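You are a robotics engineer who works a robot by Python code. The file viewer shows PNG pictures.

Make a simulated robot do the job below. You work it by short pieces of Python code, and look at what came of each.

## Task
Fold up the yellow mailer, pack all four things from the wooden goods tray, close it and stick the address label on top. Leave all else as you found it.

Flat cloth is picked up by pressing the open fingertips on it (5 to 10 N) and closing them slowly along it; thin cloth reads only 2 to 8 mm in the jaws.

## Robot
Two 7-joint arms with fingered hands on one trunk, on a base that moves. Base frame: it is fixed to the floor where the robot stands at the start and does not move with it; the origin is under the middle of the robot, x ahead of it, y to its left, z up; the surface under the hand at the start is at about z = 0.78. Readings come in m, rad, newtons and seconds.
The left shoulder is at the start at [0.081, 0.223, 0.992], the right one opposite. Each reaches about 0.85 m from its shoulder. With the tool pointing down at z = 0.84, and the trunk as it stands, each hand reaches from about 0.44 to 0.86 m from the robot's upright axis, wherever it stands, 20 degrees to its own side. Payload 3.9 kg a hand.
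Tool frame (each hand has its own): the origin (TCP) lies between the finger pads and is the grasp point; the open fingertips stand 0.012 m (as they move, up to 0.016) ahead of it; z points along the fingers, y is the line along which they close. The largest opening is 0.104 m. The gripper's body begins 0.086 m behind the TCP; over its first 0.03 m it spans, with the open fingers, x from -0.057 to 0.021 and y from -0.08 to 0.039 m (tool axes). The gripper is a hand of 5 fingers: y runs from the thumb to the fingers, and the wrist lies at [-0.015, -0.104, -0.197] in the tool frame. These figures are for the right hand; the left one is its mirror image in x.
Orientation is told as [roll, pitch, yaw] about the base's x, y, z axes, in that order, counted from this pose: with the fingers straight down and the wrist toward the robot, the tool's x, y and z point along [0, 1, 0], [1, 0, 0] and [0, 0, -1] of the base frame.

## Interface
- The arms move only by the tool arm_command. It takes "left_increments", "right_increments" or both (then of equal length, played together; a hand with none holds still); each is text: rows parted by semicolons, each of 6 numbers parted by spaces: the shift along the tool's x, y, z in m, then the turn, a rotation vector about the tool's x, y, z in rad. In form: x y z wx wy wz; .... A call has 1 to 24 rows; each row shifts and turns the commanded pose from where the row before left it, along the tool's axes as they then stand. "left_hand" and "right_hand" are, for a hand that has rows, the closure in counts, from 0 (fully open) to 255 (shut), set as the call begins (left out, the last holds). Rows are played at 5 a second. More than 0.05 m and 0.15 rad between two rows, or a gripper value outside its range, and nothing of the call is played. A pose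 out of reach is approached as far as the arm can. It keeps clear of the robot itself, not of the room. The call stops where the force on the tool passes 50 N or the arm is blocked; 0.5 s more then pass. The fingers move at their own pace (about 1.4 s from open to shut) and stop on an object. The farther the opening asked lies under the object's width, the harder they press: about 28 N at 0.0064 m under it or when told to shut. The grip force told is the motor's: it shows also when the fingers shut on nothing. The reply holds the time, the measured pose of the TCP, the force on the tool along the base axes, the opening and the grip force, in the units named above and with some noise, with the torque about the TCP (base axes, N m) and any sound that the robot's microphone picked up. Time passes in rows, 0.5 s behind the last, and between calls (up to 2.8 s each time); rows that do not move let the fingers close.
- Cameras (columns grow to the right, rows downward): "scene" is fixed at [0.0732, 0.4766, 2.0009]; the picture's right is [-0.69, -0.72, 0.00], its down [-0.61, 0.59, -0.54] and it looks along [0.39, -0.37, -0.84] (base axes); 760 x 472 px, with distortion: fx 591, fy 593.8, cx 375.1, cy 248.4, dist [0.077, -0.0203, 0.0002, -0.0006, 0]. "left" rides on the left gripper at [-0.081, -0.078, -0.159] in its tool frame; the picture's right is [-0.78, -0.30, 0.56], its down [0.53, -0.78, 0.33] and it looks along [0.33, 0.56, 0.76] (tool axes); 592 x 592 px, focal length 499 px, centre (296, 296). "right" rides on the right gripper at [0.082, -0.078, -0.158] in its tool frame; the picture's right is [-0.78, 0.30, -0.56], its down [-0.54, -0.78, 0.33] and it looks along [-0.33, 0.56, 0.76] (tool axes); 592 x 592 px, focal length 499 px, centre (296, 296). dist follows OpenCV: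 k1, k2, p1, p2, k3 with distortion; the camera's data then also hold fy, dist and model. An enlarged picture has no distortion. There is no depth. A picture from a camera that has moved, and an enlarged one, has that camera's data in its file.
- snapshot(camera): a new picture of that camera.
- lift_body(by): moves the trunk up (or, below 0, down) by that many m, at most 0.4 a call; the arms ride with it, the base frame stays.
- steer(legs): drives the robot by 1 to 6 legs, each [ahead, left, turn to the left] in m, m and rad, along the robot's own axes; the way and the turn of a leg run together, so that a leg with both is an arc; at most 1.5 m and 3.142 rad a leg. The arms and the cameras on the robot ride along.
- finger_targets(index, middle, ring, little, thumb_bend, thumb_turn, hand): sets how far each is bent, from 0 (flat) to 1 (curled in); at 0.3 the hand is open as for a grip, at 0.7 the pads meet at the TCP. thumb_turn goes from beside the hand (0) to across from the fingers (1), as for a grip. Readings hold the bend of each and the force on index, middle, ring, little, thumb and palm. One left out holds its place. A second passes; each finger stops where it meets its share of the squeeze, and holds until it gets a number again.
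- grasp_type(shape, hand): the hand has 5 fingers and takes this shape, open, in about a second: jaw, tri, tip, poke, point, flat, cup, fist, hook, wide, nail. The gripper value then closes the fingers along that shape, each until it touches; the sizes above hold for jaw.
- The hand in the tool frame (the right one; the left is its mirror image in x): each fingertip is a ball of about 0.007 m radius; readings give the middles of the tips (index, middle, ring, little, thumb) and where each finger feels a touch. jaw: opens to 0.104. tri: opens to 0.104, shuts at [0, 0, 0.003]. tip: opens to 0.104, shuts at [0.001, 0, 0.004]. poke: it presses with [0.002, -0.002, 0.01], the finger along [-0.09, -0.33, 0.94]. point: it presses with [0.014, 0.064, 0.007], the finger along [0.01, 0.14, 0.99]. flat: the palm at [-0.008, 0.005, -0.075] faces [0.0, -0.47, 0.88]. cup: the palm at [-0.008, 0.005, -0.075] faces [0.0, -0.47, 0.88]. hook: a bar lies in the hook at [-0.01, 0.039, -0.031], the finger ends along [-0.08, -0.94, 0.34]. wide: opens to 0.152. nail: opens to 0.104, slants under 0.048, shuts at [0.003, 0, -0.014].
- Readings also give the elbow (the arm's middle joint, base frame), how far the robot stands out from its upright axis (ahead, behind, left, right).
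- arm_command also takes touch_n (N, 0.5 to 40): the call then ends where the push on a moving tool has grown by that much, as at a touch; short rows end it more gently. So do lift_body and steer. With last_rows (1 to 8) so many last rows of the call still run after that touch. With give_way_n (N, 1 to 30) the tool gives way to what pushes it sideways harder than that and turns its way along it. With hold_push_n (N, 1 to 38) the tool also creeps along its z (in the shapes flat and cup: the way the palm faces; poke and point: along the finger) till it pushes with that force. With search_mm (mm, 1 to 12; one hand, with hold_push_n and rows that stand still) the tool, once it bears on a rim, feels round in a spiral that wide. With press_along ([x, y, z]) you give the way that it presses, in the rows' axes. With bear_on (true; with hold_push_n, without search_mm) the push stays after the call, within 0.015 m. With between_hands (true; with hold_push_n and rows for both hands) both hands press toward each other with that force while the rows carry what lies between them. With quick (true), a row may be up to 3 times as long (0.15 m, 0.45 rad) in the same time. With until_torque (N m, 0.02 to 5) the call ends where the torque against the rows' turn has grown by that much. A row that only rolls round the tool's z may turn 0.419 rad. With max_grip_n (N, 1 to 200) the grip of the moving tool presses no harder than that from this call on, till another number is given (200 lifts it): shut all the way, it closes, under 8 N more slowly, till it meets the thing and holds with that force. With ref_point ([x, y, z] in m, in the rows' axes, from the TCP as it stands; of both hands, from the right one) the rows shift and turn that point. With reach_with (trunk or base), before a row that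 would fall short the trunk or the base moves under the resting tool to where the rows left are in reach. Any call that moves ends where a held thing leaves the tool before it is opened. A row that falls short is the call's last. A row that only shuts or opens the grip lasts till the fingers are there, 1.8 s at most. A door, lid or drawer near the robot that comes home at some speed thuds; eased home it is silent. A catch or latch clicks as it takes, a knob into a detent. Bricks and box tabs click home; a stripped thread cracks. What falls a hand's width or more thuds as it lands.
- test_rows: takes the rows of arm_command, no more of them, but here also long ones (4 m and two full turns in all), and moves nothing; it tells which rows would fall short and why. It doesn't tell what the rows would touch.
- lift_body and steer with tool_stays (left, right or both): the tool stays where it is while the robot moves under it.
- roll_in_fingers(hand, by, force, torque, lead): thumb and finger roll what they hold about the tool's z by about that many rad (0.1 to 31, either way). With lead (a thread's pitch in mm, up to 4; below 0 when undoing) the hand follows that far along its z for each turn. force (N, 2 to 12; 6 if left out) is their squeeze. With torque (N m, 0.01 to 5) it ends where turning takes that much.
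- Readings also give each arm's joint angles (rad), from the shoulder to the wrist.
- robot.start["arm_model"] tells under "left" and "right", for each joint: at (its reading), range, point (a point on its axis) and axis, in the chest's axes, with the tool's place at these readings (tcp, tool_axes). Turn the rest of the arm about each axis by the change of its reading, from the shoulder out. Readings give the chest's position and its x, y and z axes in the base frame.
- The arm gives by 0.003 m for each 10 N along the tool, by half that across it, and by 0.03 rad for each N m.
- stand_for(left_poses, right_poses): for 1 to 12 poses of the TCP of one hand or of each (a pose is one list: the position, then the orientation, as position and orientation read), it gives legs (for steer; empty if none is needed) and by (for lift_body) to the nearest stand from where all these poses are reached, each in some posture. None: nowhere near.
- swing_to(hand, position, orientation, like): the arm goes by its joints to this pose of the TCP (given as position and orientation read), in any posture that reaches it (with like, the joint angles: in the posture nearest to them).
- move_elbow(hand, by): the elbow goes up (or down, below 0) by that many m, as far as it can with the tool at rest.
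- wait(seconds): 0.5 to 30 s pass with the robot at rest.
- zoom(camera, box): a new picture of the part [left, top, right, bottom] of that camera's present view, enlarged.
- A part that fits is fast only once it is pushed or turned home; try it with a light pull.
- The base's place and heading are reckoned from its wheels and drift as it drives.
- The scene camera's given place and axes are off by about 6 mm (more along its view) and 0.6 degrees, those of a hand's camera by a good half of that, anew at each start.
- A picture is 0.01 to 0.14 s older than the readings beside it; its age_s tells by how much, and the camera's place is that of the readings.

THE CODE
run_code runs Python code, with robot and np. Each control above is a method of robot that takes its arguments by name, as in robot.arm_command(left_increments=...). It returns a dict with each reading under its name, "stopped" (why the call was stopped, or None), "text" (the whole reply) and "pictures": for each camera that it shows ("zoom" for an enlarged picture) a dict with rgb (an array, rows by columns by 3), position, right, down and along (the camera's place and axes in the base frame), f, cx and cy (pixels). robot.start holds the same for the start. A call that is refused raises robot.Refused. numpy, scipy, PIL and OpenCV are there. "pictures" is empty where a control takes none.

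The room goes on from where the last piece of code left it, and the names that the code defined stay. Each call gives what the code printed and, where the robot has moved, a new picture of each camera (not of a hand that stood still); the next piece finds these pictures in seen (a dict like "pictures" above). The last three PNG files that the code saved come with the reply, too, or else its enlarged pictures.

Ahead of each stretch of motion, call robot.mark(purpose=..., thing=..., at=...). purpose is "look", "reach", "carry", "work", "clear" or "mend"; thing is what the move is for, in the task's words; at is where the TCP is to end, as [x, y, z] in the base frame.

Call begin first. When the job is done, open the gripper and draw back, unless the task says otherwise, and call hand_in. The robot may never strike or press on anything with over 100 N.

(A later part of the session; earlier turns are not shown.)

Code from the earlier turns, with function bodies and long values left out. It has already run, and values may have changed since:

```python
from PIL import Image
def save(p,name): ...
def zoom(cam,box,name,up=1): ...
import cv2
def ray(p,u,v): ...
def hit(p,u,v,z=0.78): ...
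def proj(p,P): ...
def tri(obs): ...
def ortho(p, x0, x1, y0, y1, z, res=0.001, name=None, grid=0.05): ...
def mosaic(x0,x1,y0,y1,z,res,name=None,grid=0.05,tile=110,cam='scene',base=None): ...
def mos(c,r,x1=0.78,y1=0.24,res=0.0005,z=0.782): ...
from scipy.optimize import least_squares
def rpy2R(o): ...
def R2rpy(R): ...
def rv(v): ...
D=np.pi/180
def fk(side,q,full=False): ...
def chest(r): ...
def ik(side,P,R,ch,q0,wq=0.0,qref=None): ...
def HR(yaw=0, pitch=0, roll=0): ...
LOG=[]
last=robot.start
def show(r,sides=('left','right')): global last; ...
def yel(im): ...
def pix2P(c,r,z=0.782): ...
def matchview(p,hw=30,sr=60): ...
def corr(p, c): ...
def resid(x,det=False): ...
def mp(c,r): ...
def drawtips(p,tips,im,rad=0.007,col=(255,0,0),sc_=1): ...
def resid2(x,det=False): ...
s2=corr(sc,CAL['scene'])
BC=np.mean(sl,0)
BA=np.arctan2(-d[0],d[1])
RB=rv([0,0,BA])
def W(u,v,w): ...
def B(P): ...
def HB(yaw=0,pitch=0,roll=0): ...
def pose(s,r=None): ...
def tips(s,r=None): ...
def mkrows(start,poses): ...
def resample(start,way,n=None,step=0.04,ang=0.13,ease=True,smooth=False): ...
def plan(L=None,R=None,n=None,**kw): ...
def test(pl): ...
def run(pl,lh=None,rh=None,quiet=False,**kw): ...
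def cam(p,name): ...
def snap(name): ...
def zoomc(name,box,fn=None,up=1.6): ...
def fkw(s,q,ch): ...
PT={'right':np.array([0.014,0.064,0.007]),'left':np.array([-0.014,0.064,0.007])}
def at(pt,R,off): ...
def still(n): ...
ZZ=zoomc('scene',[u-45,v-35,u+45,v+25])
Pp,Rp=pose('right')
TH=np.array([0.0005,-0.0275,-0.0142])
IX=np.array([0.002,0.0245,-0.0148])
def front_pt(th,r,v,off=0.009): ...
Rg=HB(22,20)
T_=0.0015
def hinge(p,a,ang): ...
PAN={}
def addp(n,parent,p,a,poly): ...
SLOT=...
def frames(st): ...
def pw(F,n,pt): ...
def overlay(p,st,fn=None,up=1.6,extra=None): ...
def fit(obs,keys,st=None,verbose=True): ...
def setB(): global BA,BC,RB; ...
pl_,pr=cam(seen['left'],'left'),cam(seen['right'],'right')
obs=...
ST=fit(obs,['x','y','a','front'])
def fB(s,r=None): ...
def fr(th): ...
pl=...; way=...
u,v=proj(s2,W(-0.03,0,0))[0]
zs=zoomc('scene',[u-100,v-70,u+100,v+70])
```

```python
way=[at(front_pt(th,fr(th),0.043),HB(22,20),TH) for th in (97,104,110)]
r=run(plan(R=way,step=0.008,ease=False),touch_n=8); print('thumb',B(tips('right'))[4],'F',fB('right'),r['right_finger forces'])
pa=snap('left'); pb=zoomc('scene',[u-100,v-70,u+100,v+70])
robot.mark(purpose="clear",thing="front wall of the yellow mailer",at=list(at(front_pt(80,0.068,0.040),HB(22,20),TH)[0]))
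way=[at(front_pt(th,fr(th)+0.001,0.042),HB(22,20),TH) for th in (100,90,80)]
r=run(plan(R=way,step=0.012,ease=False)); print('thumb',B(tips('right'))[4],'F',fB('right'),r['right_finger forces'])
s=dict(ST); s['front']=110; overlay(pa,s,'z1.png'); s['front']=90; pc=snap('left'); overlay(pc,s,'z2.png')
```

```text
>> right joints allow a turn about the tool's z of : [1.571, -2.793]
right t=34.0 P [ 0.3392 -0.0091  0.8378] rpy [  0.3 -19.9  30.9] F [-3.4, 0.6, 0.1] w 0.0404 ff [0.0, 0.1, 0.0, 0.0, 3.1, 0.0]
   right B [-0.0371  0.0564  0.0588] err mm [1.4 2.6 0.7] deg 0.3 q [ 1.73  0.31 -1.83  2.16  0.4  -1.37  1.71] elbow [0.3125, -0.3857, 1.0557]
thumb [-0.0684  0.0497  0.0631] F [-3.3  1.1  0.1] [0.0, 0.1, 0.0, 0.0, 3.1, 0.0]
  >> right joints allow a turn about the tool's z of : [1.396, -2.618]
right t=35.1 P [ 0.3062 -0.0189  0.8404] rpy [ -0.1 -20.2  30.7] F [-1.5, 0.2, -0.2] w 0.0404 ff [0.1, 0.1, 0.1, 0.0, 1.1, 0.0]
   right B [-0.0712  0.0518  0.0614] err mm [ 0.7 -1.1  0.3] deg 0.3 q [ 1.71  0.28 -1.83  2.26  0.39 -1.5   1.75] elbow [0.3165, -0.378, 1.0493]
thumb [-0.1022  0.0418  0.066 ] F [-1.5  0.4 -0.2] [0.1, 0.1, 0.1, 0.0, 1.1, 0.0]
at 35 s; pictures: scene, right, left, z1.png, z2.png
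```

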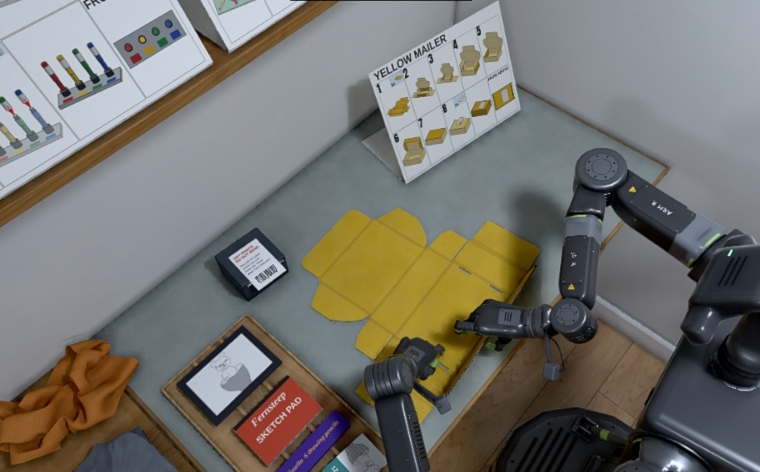

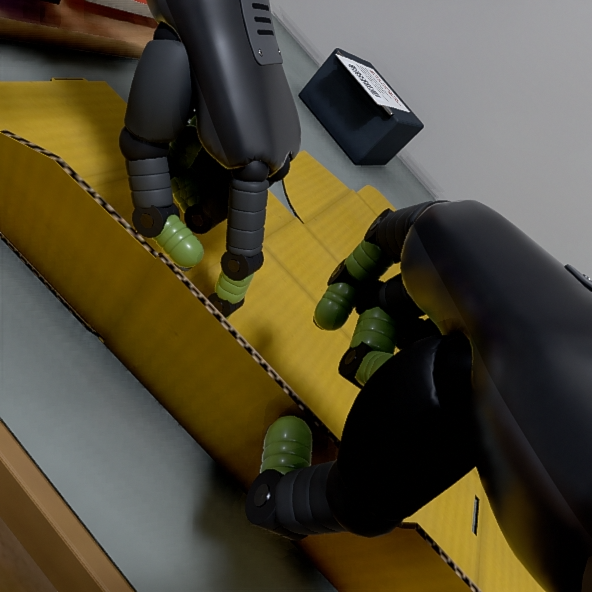

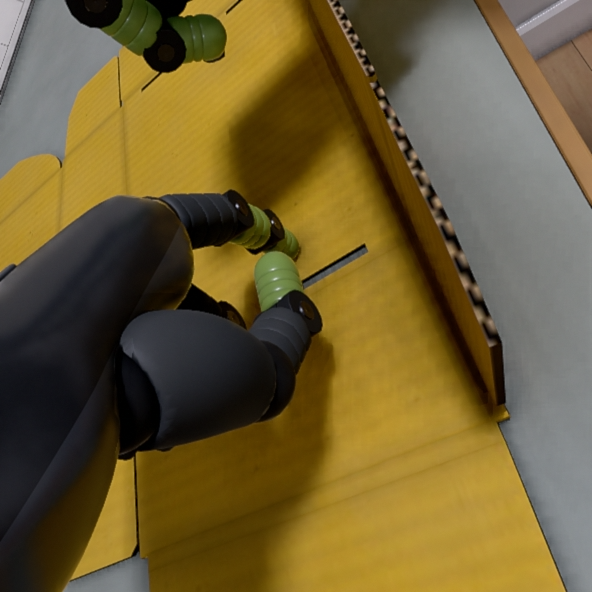

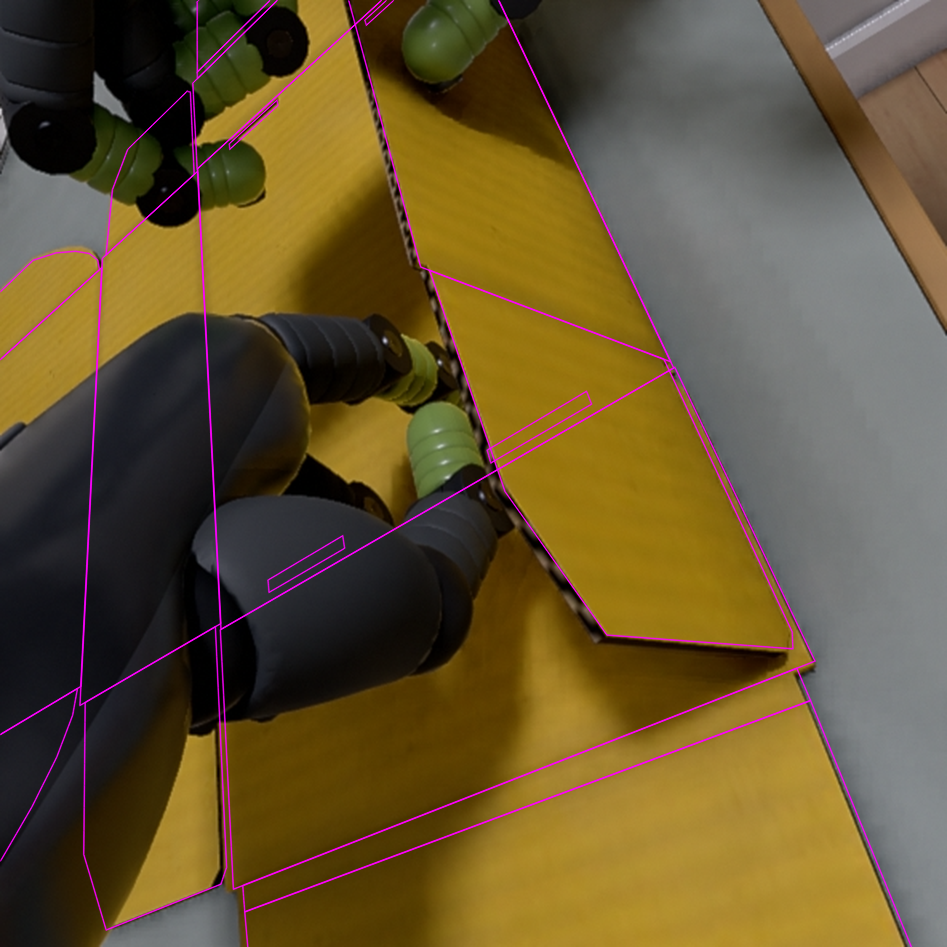

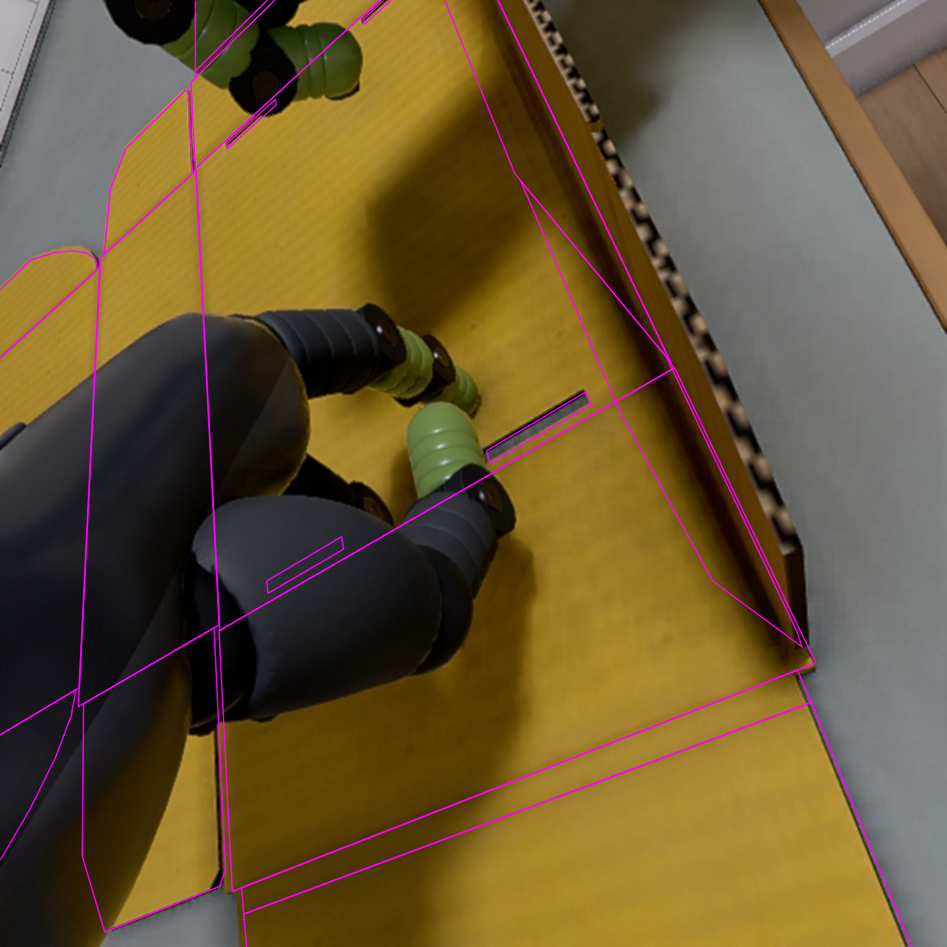

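```python
pL,RL=pose('left'); RL=HB(-85)
robot.mark(purpose="reach",thing="yellow mailer (hold the floor farther back, clear of the front wall)",at=list(at((0.04,0.055,0.0),RL,PT['left'])[0]))
Lw=[(pL+[0,0,0.012],RL),at((-0.01,0.085,0.024),RL,PT['left']),at((0.03,0.062,0.02),RL,PT['left']),at((0.04,0.058,0.007),RL,PT['left'])]
Rg=HB(22,15)
Rw=[at(front_pt(62,0.066,0.036),HB(22,20),TH),at(front_pt(48,0.066,0.02),HB(22,18),TH),at(front_pt(48,0.066,-0.025),Rg,TH),at(front_pt(50,0.064,-0.035),Rg,TH)]
pl=plan(L=Lw,R=Rw,step=0.018,smooth=True); print(len(pl['left'])); test(pl)
r=run(pl)
robot.mark(purpose="work",thing="yellow mailer (hold its floor down)",at=list(pose('left')[0]-[0,0,0.008]))
r=show(robot.arm_command(left_increments="0 0 0.004 0 0 0; 0 0 0.003 0 0 0; "+still(3),hold_push_n=9,bear_on=True)); print(B(tips('left'))[0],B(tips('right'))[4])
pa=snap('left'); s=dict(ST); s['front']=60; overlay(pa,s,'z1.png'); zs=zoomc('scene',[u-100,v-70,u+100,v+70]); overlay(zs,s,'z2.png')
```

```text
8
every row is in reach
left fingertips at the last pose, as now bent (base frame): [[0.413, 0.006, 0.789], [0.42, 0.078, 0.847], [0.434, 0.085, 0.852], [0.445, 0.087, 0.856], [0.402, 0.035, 0.815]]
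right fingertips at the last pose, as now bent (base frame): [[0.307, -0.086, 0.837], [0.28, -0.115, 0.861], [0.284, -0.131, 0.868], [0.288, -0.143, 0.873], [0.261, -0.114, 0.824]]
  >> left joints allow a turn about the tool's z of : [2.269, -2.094]
  >> right joints allow a turn about the tool's z of : [1.222, -1.396]
left t=37.1 P [0.4123 0.0706 0.7891] rpy [  0.    1.  -76.4] F [-0.6, 0.2, 1.1] w 0.0 ff [1.6, 0.0, 0.0, 0.0, 0.1, 0.0]
right t=37.1 P [ 0.2886 -0.0997  0.8172] rpy [ -0.1 -15.1  31. ] F [0.1, -0.4, 0.6] w 0.0403 ff [0.0, 0.0, 0.0, 0.1, 0.0, 0.1]
   left B [0.0474 0.1239 0.0101] err mm [-1.1  0.8 -3.9] deg 1.1 q [ 1.14  0.59 -0.85  1.48  1.5  -1.42 -0.81] elbow [0.1346, 0.2946, 0.9159]
   right B [-0.101  -0.0253  0.0382] err mm [-1.  -1.3  0.1] deg 0.2 q [ 1.71  0.52 -1.91  2.45  0.37 -1.44  1.73] elbow [0.2951, -0.4547, 1.0516]
  >> left joints allow a turn about the tool's z of : [2.269, -2.094]
left t=38.5 P [0.4113 0.071  0.7875] rpy [  0.1  -0.2 -76.6] F [-2.6, 2.5, 8.2] w 0.0 ff [8.4, 0.0, 0.1, 0.0, 0.1, 0.0]
right t=38.5 P [ 0.289  -0.0997  0.8169] rpy [ -0.1 -15.1  31. ] F [0.1, 0.2, 0.0] w 0.0403 ff [0.1, 0.0, 0.1, 0.0, 0.0, 0.0]
[0.0368 0.0604 0.0091] [-0.13   -0.0363  0.0441]
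at 39 s; pictures: scene, right, left, z1.png, z2.png
```

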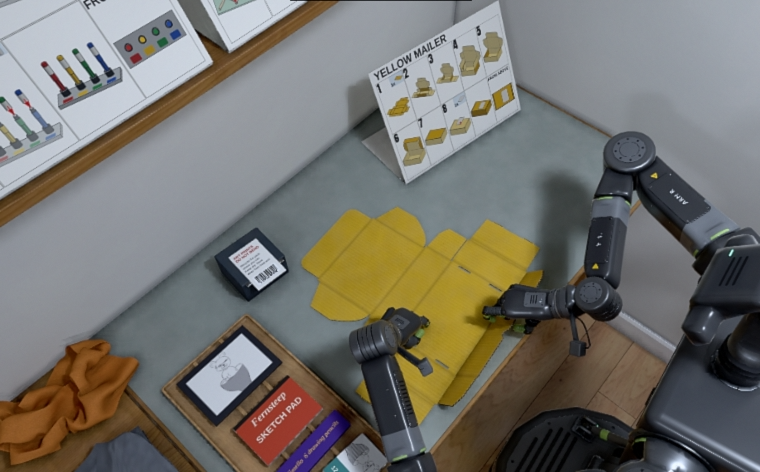

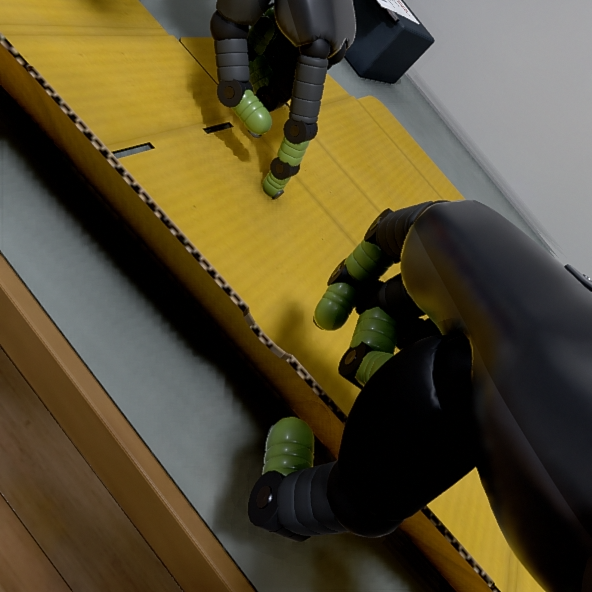

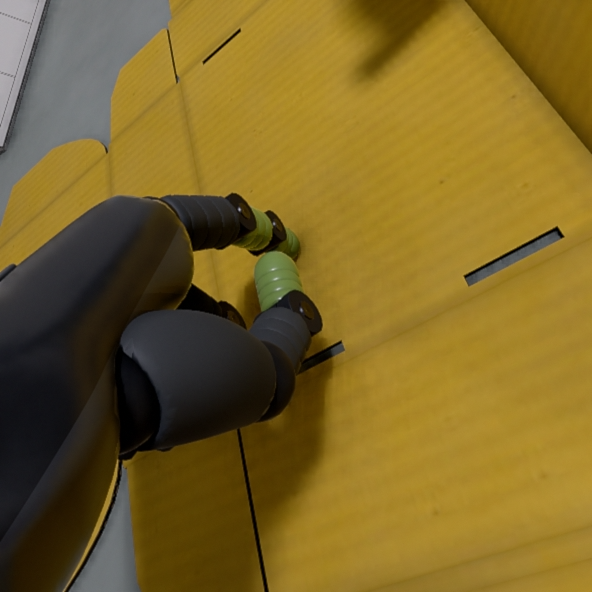

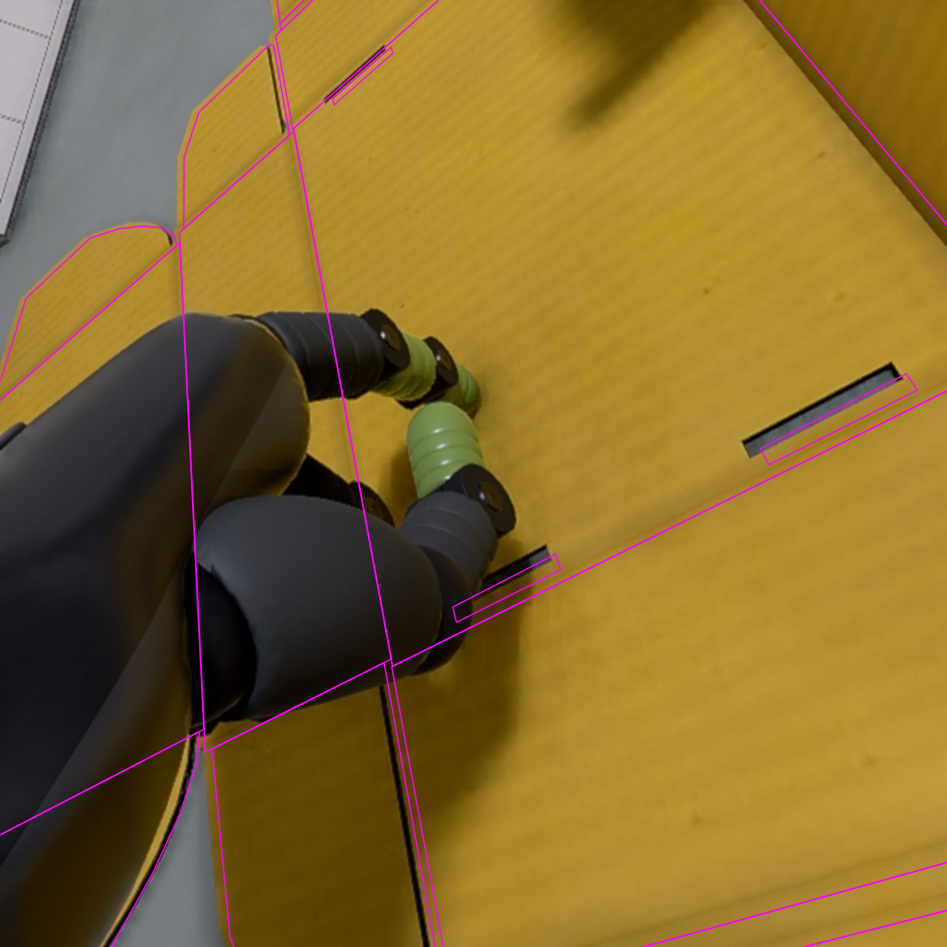

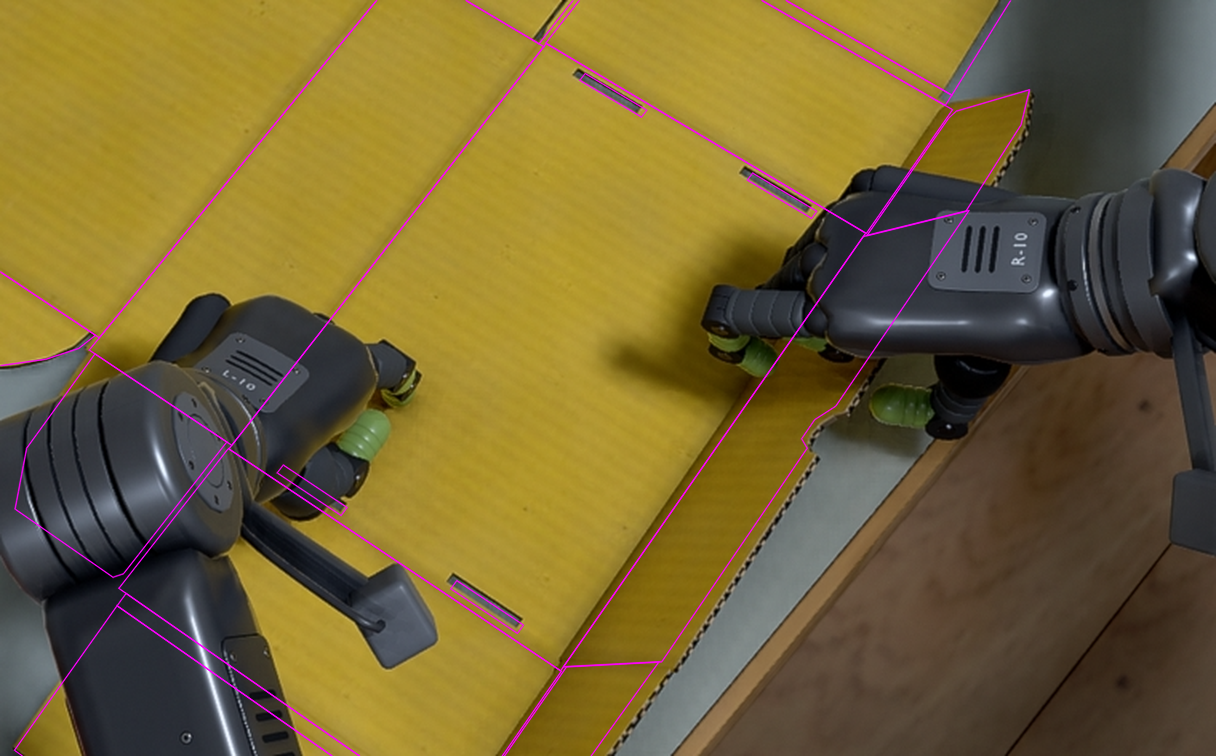

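```python
obs=[(pa,'floor',(-.058,.115),(560,232)),(pa,'floor',(-.0265,.115),(467,281)),(pa,'floor',(.0265,.115),(343,346)),(pa,'floor',(.058,-.115),(203,63)),(pa,'floor',(.0265,-.115),(240,29)),
(zs,'floor',(.042,-.115),(607/1.6,90/1.6)),(zs,'floor',(-.042,-.115),(776/1.6,190/1.6)),(zs,'floor',(-.042,.115),(485/1.6,600/1.6)),(zs,'front',(-.152,.011),(816/1.6,459/1.6)),(zs,'efR',(-.1345,-.1926),(1032/1.6,93/1.6))]
ST=fit(obs,['x','y','a','front']); setB()
robot.mark(purpose="work",thing="front wall of the yellow mailer (crease it)",at=list(at(front_pt(150,0.058,-0.035),HB(22,10),TH)[0]))
way=[at(front_pt(th,np.interp(th,[55,150],[0.065,0.057]),-0.035),HB(22,np.interp(th,[55,150],[15,10])),TH) for th in np.arange(60,151,10)]
r=run(plan(R=way,step=0.01),touch_n=9); print('thumb',B(tips('right'))[4],'F',fB('right'),r['right_finger forces'],'L',fB('left'))
s=dict(ST); s['front']=150; pa=snap('left'); overlay(pa,s,'z1.png'); zs=zoomc('scene',[u-100,v-70,u+100,v+70]); overlay(zs,s,'z2.png')
```

```text
{'x': 0.3872, 'y': -0.0608, 'a': 9.0591, 'front': 53.0975} res mm [ 0.   1.5  1.   0.8 -0.   1.2  0.9  1.   0.4  2.1  1.4 -0.7  0.9 -1.1 -0.1 -0.3  1.1 -1.6  1.2 -0.2]
STOPPED: stopped in row 13 (right hand): the force on the tool changed by as much as was asked; the commanded pose now lies on the row's line, as far along as the tool got
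  >> right joints allow a turn about the tool's z of : [1.745, -0.873]
  >> stopped in row 13 (right hand) : the force on the tool changed by as much as was asked; the commanded pose now lies on the row's line, as far along as the tool got
right t=43.5 P [ 0.3779 -0.0866  0.8167] rpy [ -0.1 -10.4  31.2] F [-3.5, -2.2, 2.6] w 0.0405 ff [0.0, 0.0, 0.0, 0.0, 4.9, 0.0]
   right B [-0.0133 -0.024   0.0377] err mm [-5.7 -0.5  9.1] deg 0.5 q [ 1.78  0.55 -1.87  2.13  0.6  -1.12  1.51] elbow [0.294, -0.4593, 1.07]
thumb [-0.0432 -0.0325  0.0473] F [-3.8 -1.6  2.6] [0.0, 0.0, 0.0, 0.0, 4.9, 0.0] L [ 1.  -0.1  8.9]
at 43 s; pictures: scene, right, z1.png, z2.png
```

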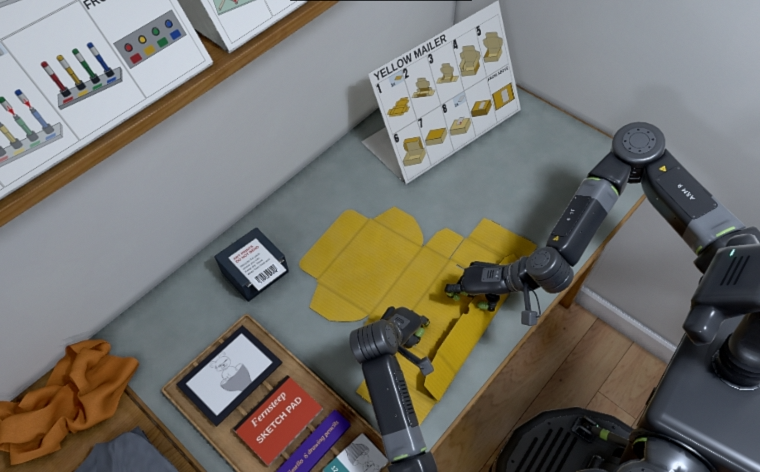

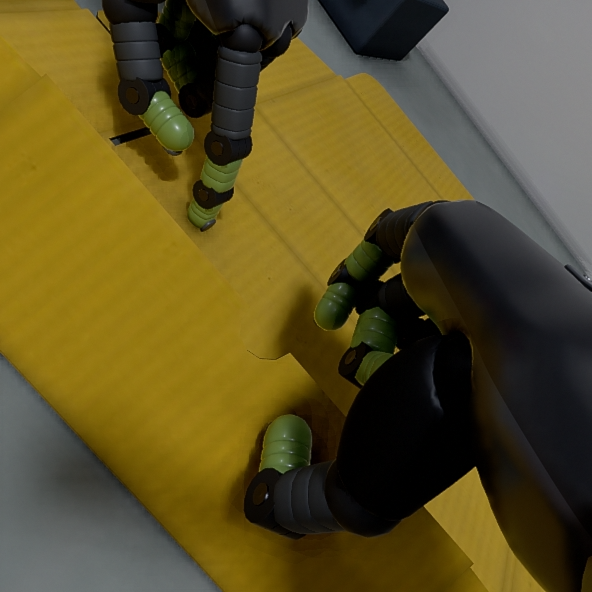

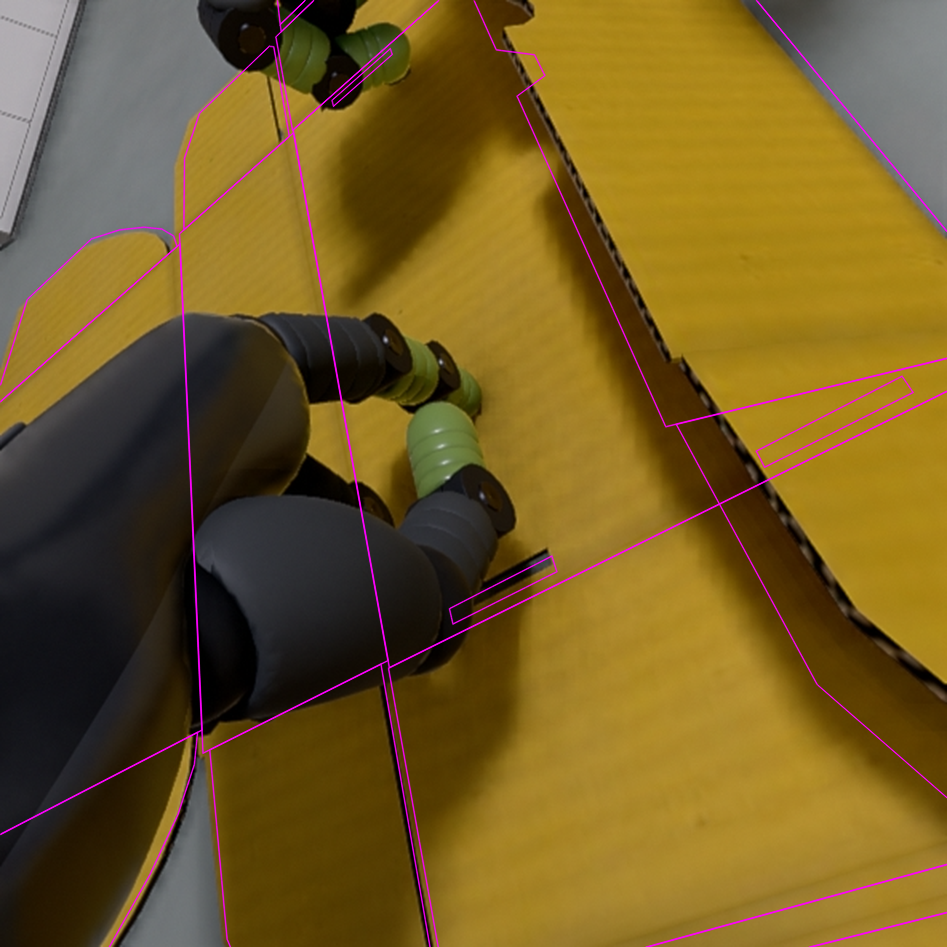

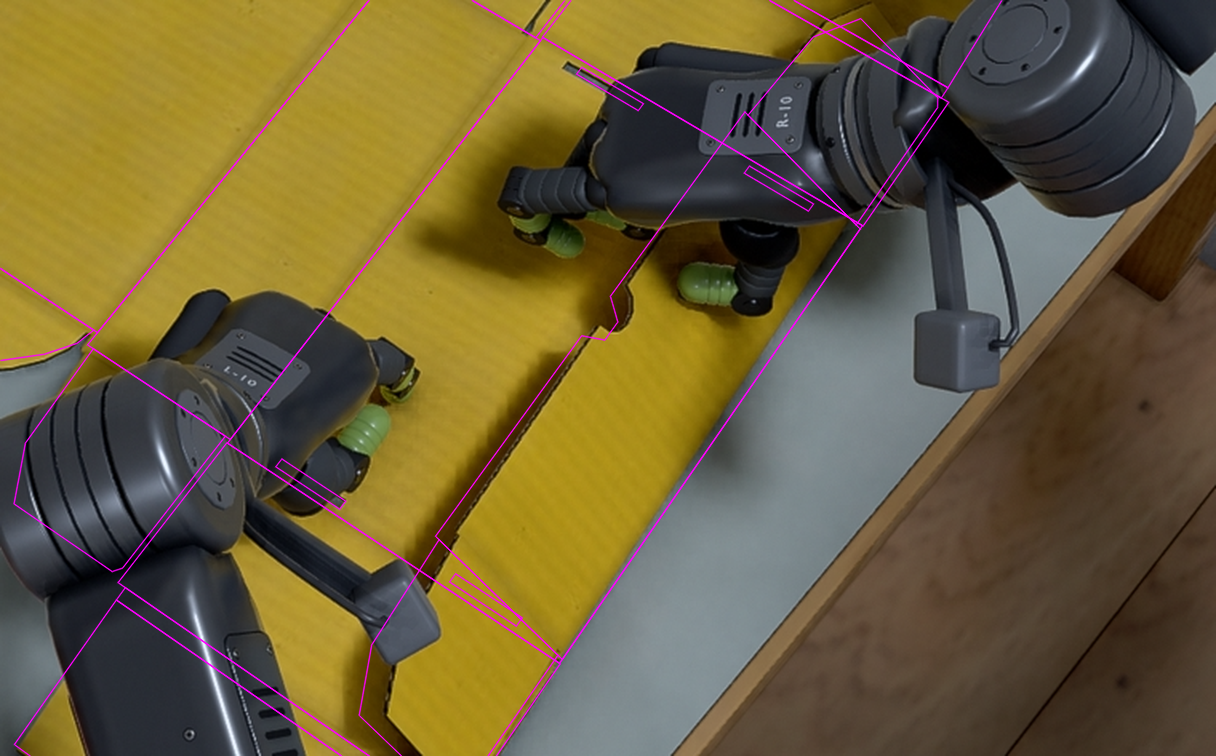

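```python
obs=[(pa,'floor',(.0265,.115),(343,346)),(pa,'floor',(.08,-.12),(281/1.6,142/1.6)),(zs,'floor',(.058,-.115),(565/1.6,66/1.6)),(zs,'floor',(.0265,.115),(343/1.6,506/1.6)),(zs,'back',(.153,.111),(90/1.6,336/1.6)),(zs,'floor',(.08,-.12),(525/1.6,33/1.6)),(zs,'front',(-.152,.011),(601/1.6,325/1.6)),(zs,'front',(-.152,.118),(453/1.6,537/1.6)),(pa,'front',(-.152,.118),(673/1.6,361/1.6))]
ST=fit(obs,['x','y','a','front'],st={**ST,'front':135}); setB(); t0=B(tips('right'))[4]; print(t0)
way=[at(front_pt(th,0.054,t0[1]),HB(21,10),TH) for th in (144,150,155)]
r=run(plan(R=way,step=0.006,ease=False)); print('thumb',B(tips('right'))[4],'F',fB('right'),r['right_finger forces'],'L',fB('left'))
pa=snap('left'); s=dict(ST); s['front']=150; overlay(pa,s,'z1.png')
robot.mark(purpose="clear",thing="front wall of the yellow mailer",at=list(at(front_pt(70,0.07,t0[1]),HB(21,10),TH)[0]))
way=[at(front_pt(th,np.interp(th,[70,150],[0.066,0.056]),t0[1]),HB(21,10),TH) for th in np.arange(140,69,-10)]
r=run(plan(R=way,step=0.016)); print('thumb',B(tips('right'))[4],'F',fB('right'),r['right_finger forces'],'L',fB('left'))
s['front']=90; pb=snap('right'); overlay(pb,s,'z3.png'); zs=zoomc('scene',[u-100,v-70,u+100,v+70]); overlay(zs,s,'z2.png')
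```

```text
{'x': 0.3909, 'y': -0.0611, 'a': 10.6672, 'front': 138.0796} res mm [ 0.9  2.5  0.1 -0.1 -0.1 -1.1 -0.6 -0.8  0.6  0.6  1.1 -0.7 -1.2  0.5  1.9 -1.8  1.1  0.9]
[-0.0477 -0.0303  0.0473]
  >> right joints allow a turn about the tool's z of : [1.92, -0.698]
right t=44.8 P [ 0.3844 -0.0841  0.81  ] rpy [ 0.1 -9.6 31.6] F [-9.1, -7.2, 17.7] w 0.0405 ff [0.0, 0.0, 0.1, 0.0, 20.4, 0.0]
   right B [-0.0107 -0.0214  0.031 ] err mm [-3.3 -1.8  7.7] deg 0.4 q [ 1.76  0.54 -1.87  2.08  0.62 -1.09  1.47] elbow [0.2944, -0.4627, 1.0667]
thumb [-0.0406 -0.0292  0.041 ] F [-10.3  -5.4  17.7] [0.0, 0.0, 0.1, 0.0, 20.4, 0.0] L [2.6 1.3 9.9]
  >> right joints allow a turn about the tool's z of : [1.571, -1.047]
right t=46.6 P [ 0.3152 -0.0934  0.8219] rpy [  0.2 -10.1  31.6] F [0.1, 0.2, -0.8] w 0.0405 ff [0.1, 0.0, 0.0, 0.1, 0.0, 0.0]
   right B [-0.0804 -0.0177  0.0429] err mm [ 2.4  3.  -8.3] deg 0.3 q [ 1.76  0.55 -1.86  2.33  0.56 -1.3   1.61] elbow [0.2934, -0.4599, 1.0653]
thumb [-0.1099 -0.0269  0.0531] F [ 0.1  0.2 -0.8] [0.1, 0.0, 0.0, 0.1, 0.0, 0.0] L [1.5 0.3 7.9]
at 47 s; pictures: scene, right, left, z1.png, z3.png, z2.png
```

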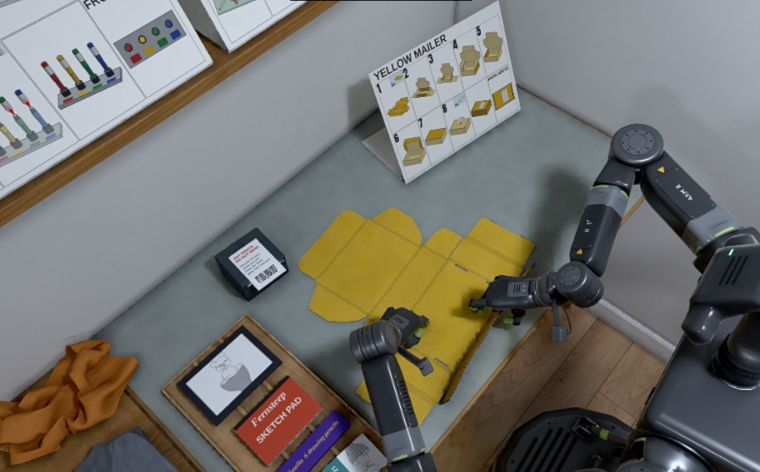

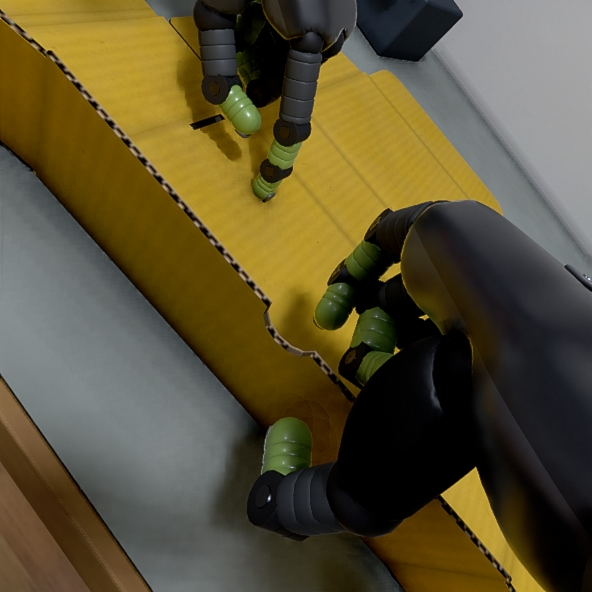

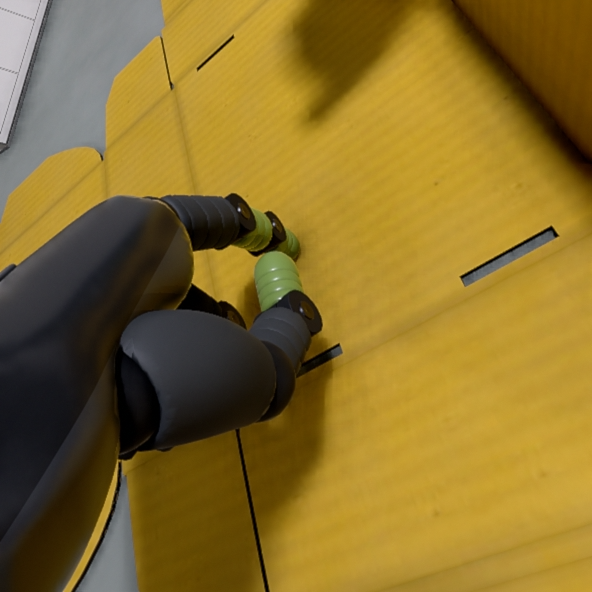

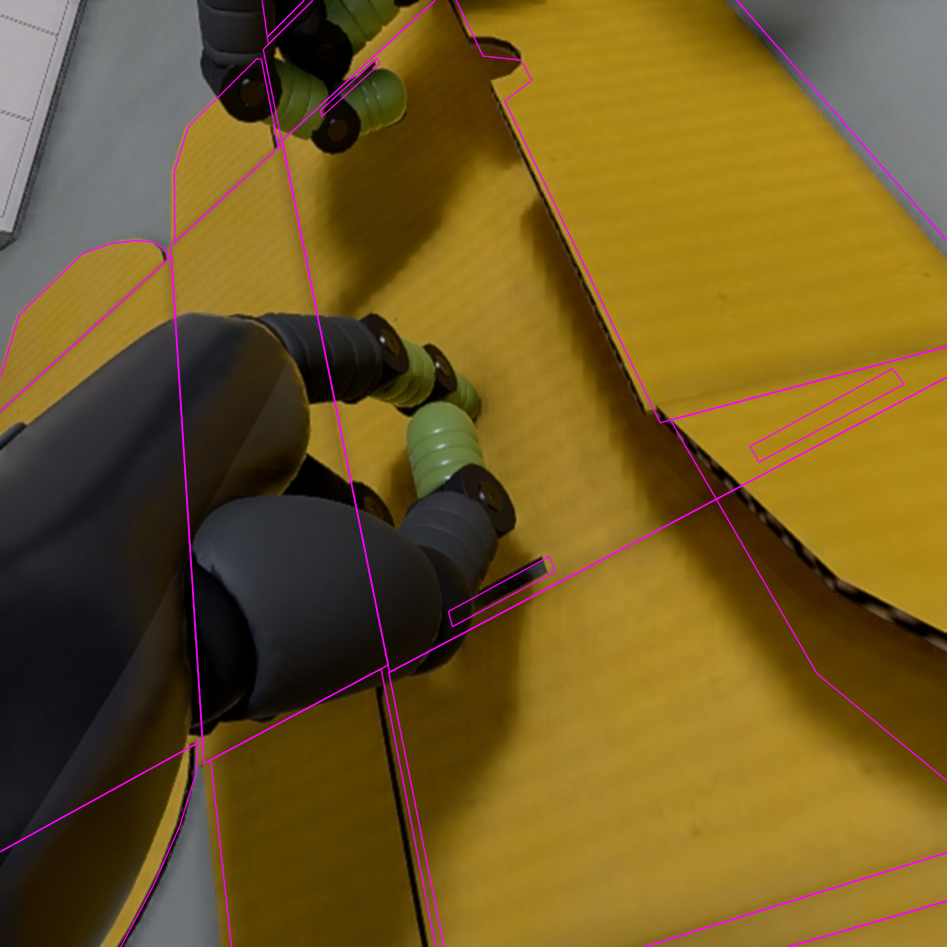

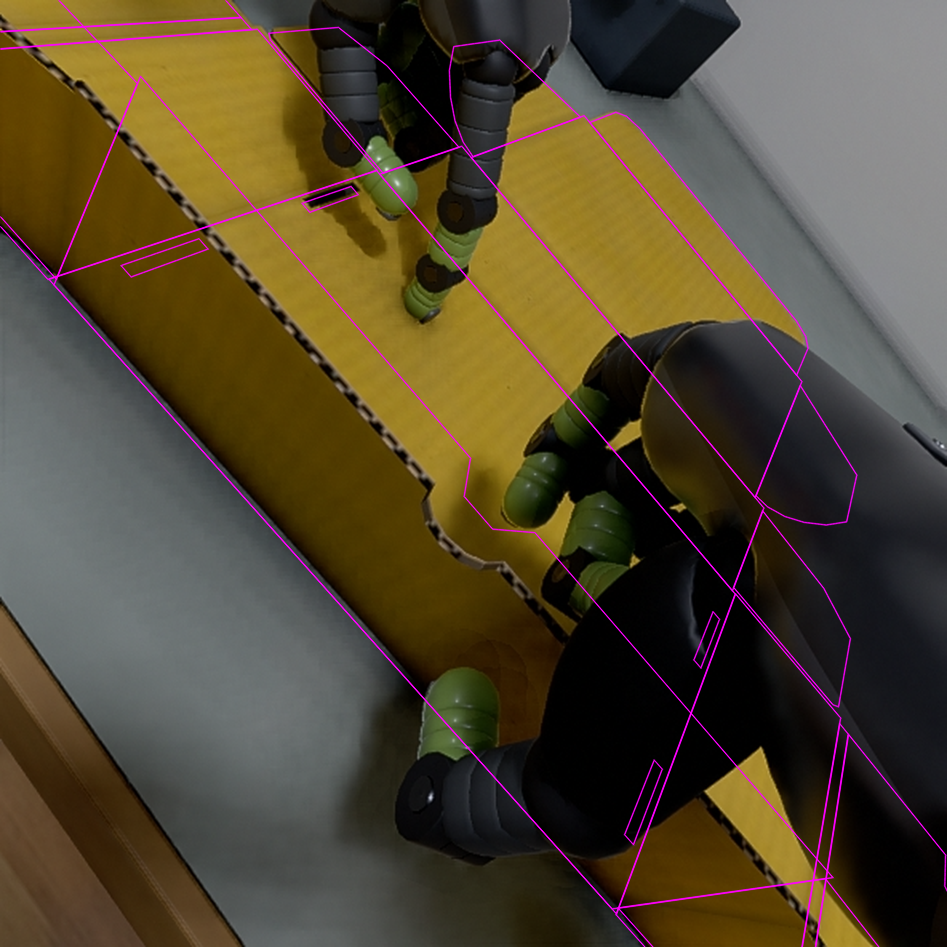

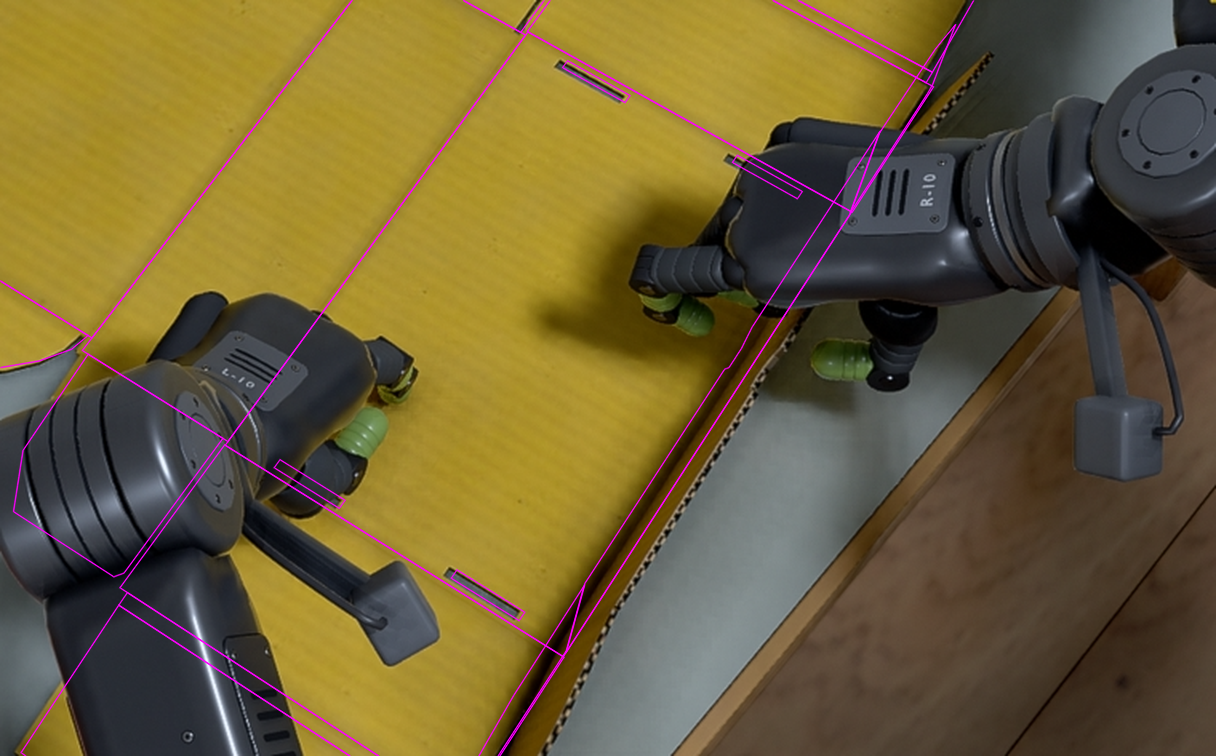

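```python
obs=[(zs,'floor',(.042,-.115),(591/1.6,81/1.6)),(zs,'floor',(-.042,.115),(482/1.6,593/1.6)),(zs,'back',(.153,.111),(82/1.6,339/1.6)),(zs,'floor',(.08,-.12),(519/1.6,30/1.6)),(zs,'efR',(-.1345,-.1926),(990/1.6,53/1.6)),(pb,'front',(-.152,.011),(432/1.6,484/1.6)),(pb,'front',(-.152,-.011),(504/1.6,563/1.6)),(pb,'front',(-.152,.118),(80/1.6,82/1.6)),(pb,'floor',(-.08,.12),(55/1.6,277/1.6))]
ST=fit(obs,['x','y','a','front'],st={**ST,'front':75}); setB()
def sideview(p,Pp,Rp,x=0.002,res=0.0002,yr=(-0.08,0.08),zr=(-0.08,0.02)):
    ys=np.arange(*yr,res); zs_=np.arange(*zr,res); Z,Y=np.meshgrid(zs_,ys,indexing='ij')
    P=np.stack([np.full(Y.size,x),Y.ravel(),Z.ravel()],1)@Rp.T+Pp
    uv=proj(p,P).astype(np.float32); im=cv2.remap(np.asarray(p['rgb']).astype(np.uint8),uv[:,0].reshape(Y.shape),uv[:,1].reshape(Y.shape),cv2.INTER_CUBIC)
    im=(255*(im/255.)**0.6).astype(np.uint8)
    for y_ in np.arange(-0.07,0.08,0.01):
        for z_ in np.arange(-0.07,0.02,0.01): cv2.drawMarker(im,(int((y_-yr[0])/res),int((z_-zr[0])/res)),(255,0,0) if abs(y_)>1e-6 and abs(z_)>1e-6 else (0,0,255),cv2.MARKER_CROSS,5,1)
    return im
rr=LOG[-2]; print(rr['right_position'],rr['right_fingertips'])
a=sideview(pa,*pose('right',rr)); b=sideview(pb,*pose('right'))
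Image.fromarray(np.vstack([a,b])).save('z1.png')
print(pose('right',rr)[1].T@(pa['position']-pose('right',rr)[0]))
```

```text
{'x': 0.3927, 'y': -0.0596, 'a': 10.2158, 'front': 76.1005} res mm [ 0.9  0.1 -1.5  0.3  1.6 -2.1  2.5  0.5 -4.5 -3.9 -1.7  0.9 -2.4  1.  -1.1  0.2 -0.5 -1.8]
[0.3844, -0.0841, 0.81] [[0.0028, 0.0269, -0.0132], [-0.0088, -0.0035, -0.0474], [-0.0249, -0.0068, -0.0548], [-0.0377, -0.0083, -0.0605], [0.0034, -0.0287, -0.015]]
[ 0.2141  0.0719 -0.1234]
at 47 s; pictures: z1.png
```

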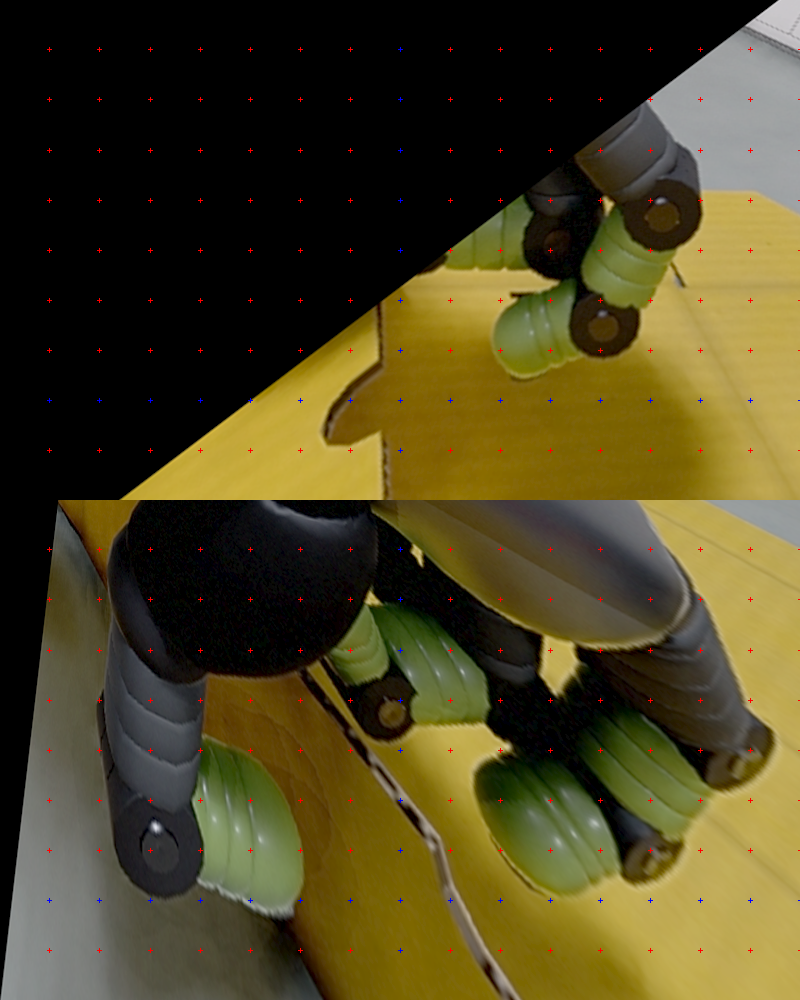

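```python
ch=chest(last); qR=np.array(last['right_joint angles'])
for yaw,pit in [(0,-5),(0,5),(0,15),(-15,15),(-15,22),(-10,20)]:
    P,R=at((0.305,-0.148,0.008),HB(yaw,pit),IX)
    q,e,m,pts=ik('right',P,R,ch,qR,wq=0.3); print(yaw,pit,'err %.3f'%e,q.round(2),B(pts[3]).round(2))
    test({'right':[(pose('right')[0]+[0,0,0.06],pose('right')[1]),(P+[0,0,0.03],R),(P,R)]})
```

```text
0 -5 err 0.026 [ 1.57 -0.1  -1.16  0.03  1.05 -0.88  0.13] [-0.13 -0.17  0.24]
right hand would fall short: row 2, 3 (row 2: the arm is stretched; short by 0.017 m and 0.017 rad; the last pose is in reach with the trunk moved by -0.15 m; with reach_with the robot looks for a place from which the rows are in reach)
right fingertips at the last pose, as now bent (base frame): [[0.721, -0.153, 0.786], [0.695, -0.168, 0.822], [0.696, -0.184, 0.83], [0.697, -0.196, 0.836], [0.667, -0.162, 0.792]]
0 5 err 0.000 [ 1.44  0.04 -0.93  0.4   0.67 -0.83  0.33] [-0.14 -0.22  0.2 ]
every row is in reach
right fingertips at the last pose, as now bent (base frame): [[0.721, -0.152, 0.787], [0.69, -0.169, 0.817], [0.689, -0.185, 0.825], [0.69, -0.198, 0.831], [0.667, -0.162, 0.783]]
0 15 err 0.000 [ 1.31  0.17 -0.97  0.72  0.47 -0.76  0.58] [-0.15 -0.26  0.16]
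every row is in reach
right fingertips at the last pose, as now bent (base frame): [[0.721, -0.152, 0.787], [0.685, -0.17, 0.811], [0.683, -0.187, 0.818], [0.683, -0.199, 0.823], [0.669, -0.162, 0.774]]
-15 15 err 0.000 [ 1.33  0.07 -0.98  0.64  0.21 -0.9   0.94] [-0.15 -0.23  0.17]
every row is in reach
right fingertips at the last pose, as now bent (base frame): [[0.721, -0.153, 0.787], [0.682, -0.161, 0.811], [0.676, -0.176, 0.818], [0.672, -0.188, 0.823], [0.668, -0.149, 0.774]]
-15 22 err 0.000 [ 1.25  0.09 -0.94  0.74  0.   -0.87  1.05] [-0.16 -0.24  0.14]
every row is in reach
right fingertips at the last pose, as now bent (base frame): [[0.721, -0.153, 0.787], [0.679, -0.161, 0.806], [0.672, -0.176, 0.813], [0.668, -0.188, 0.818], [0.67, -0.149, 0.768]]
-10 20 err 0.000 [ 1.26  0.13 -0.96  0.76  0.14 -0.83  0.92] [-0.16 -0.25  0.15]
every row is in reach
right fingertips at the last pose, as now bent (base frame): [[0.721, -0.153, 0.787], [0.681, -0.164, 0.808], [0.675, -0.18, 0.814], [0.672, -0.192, 0.82], [0.669, -0.153, 0.769]]
at 47 s; pictures: scene
```

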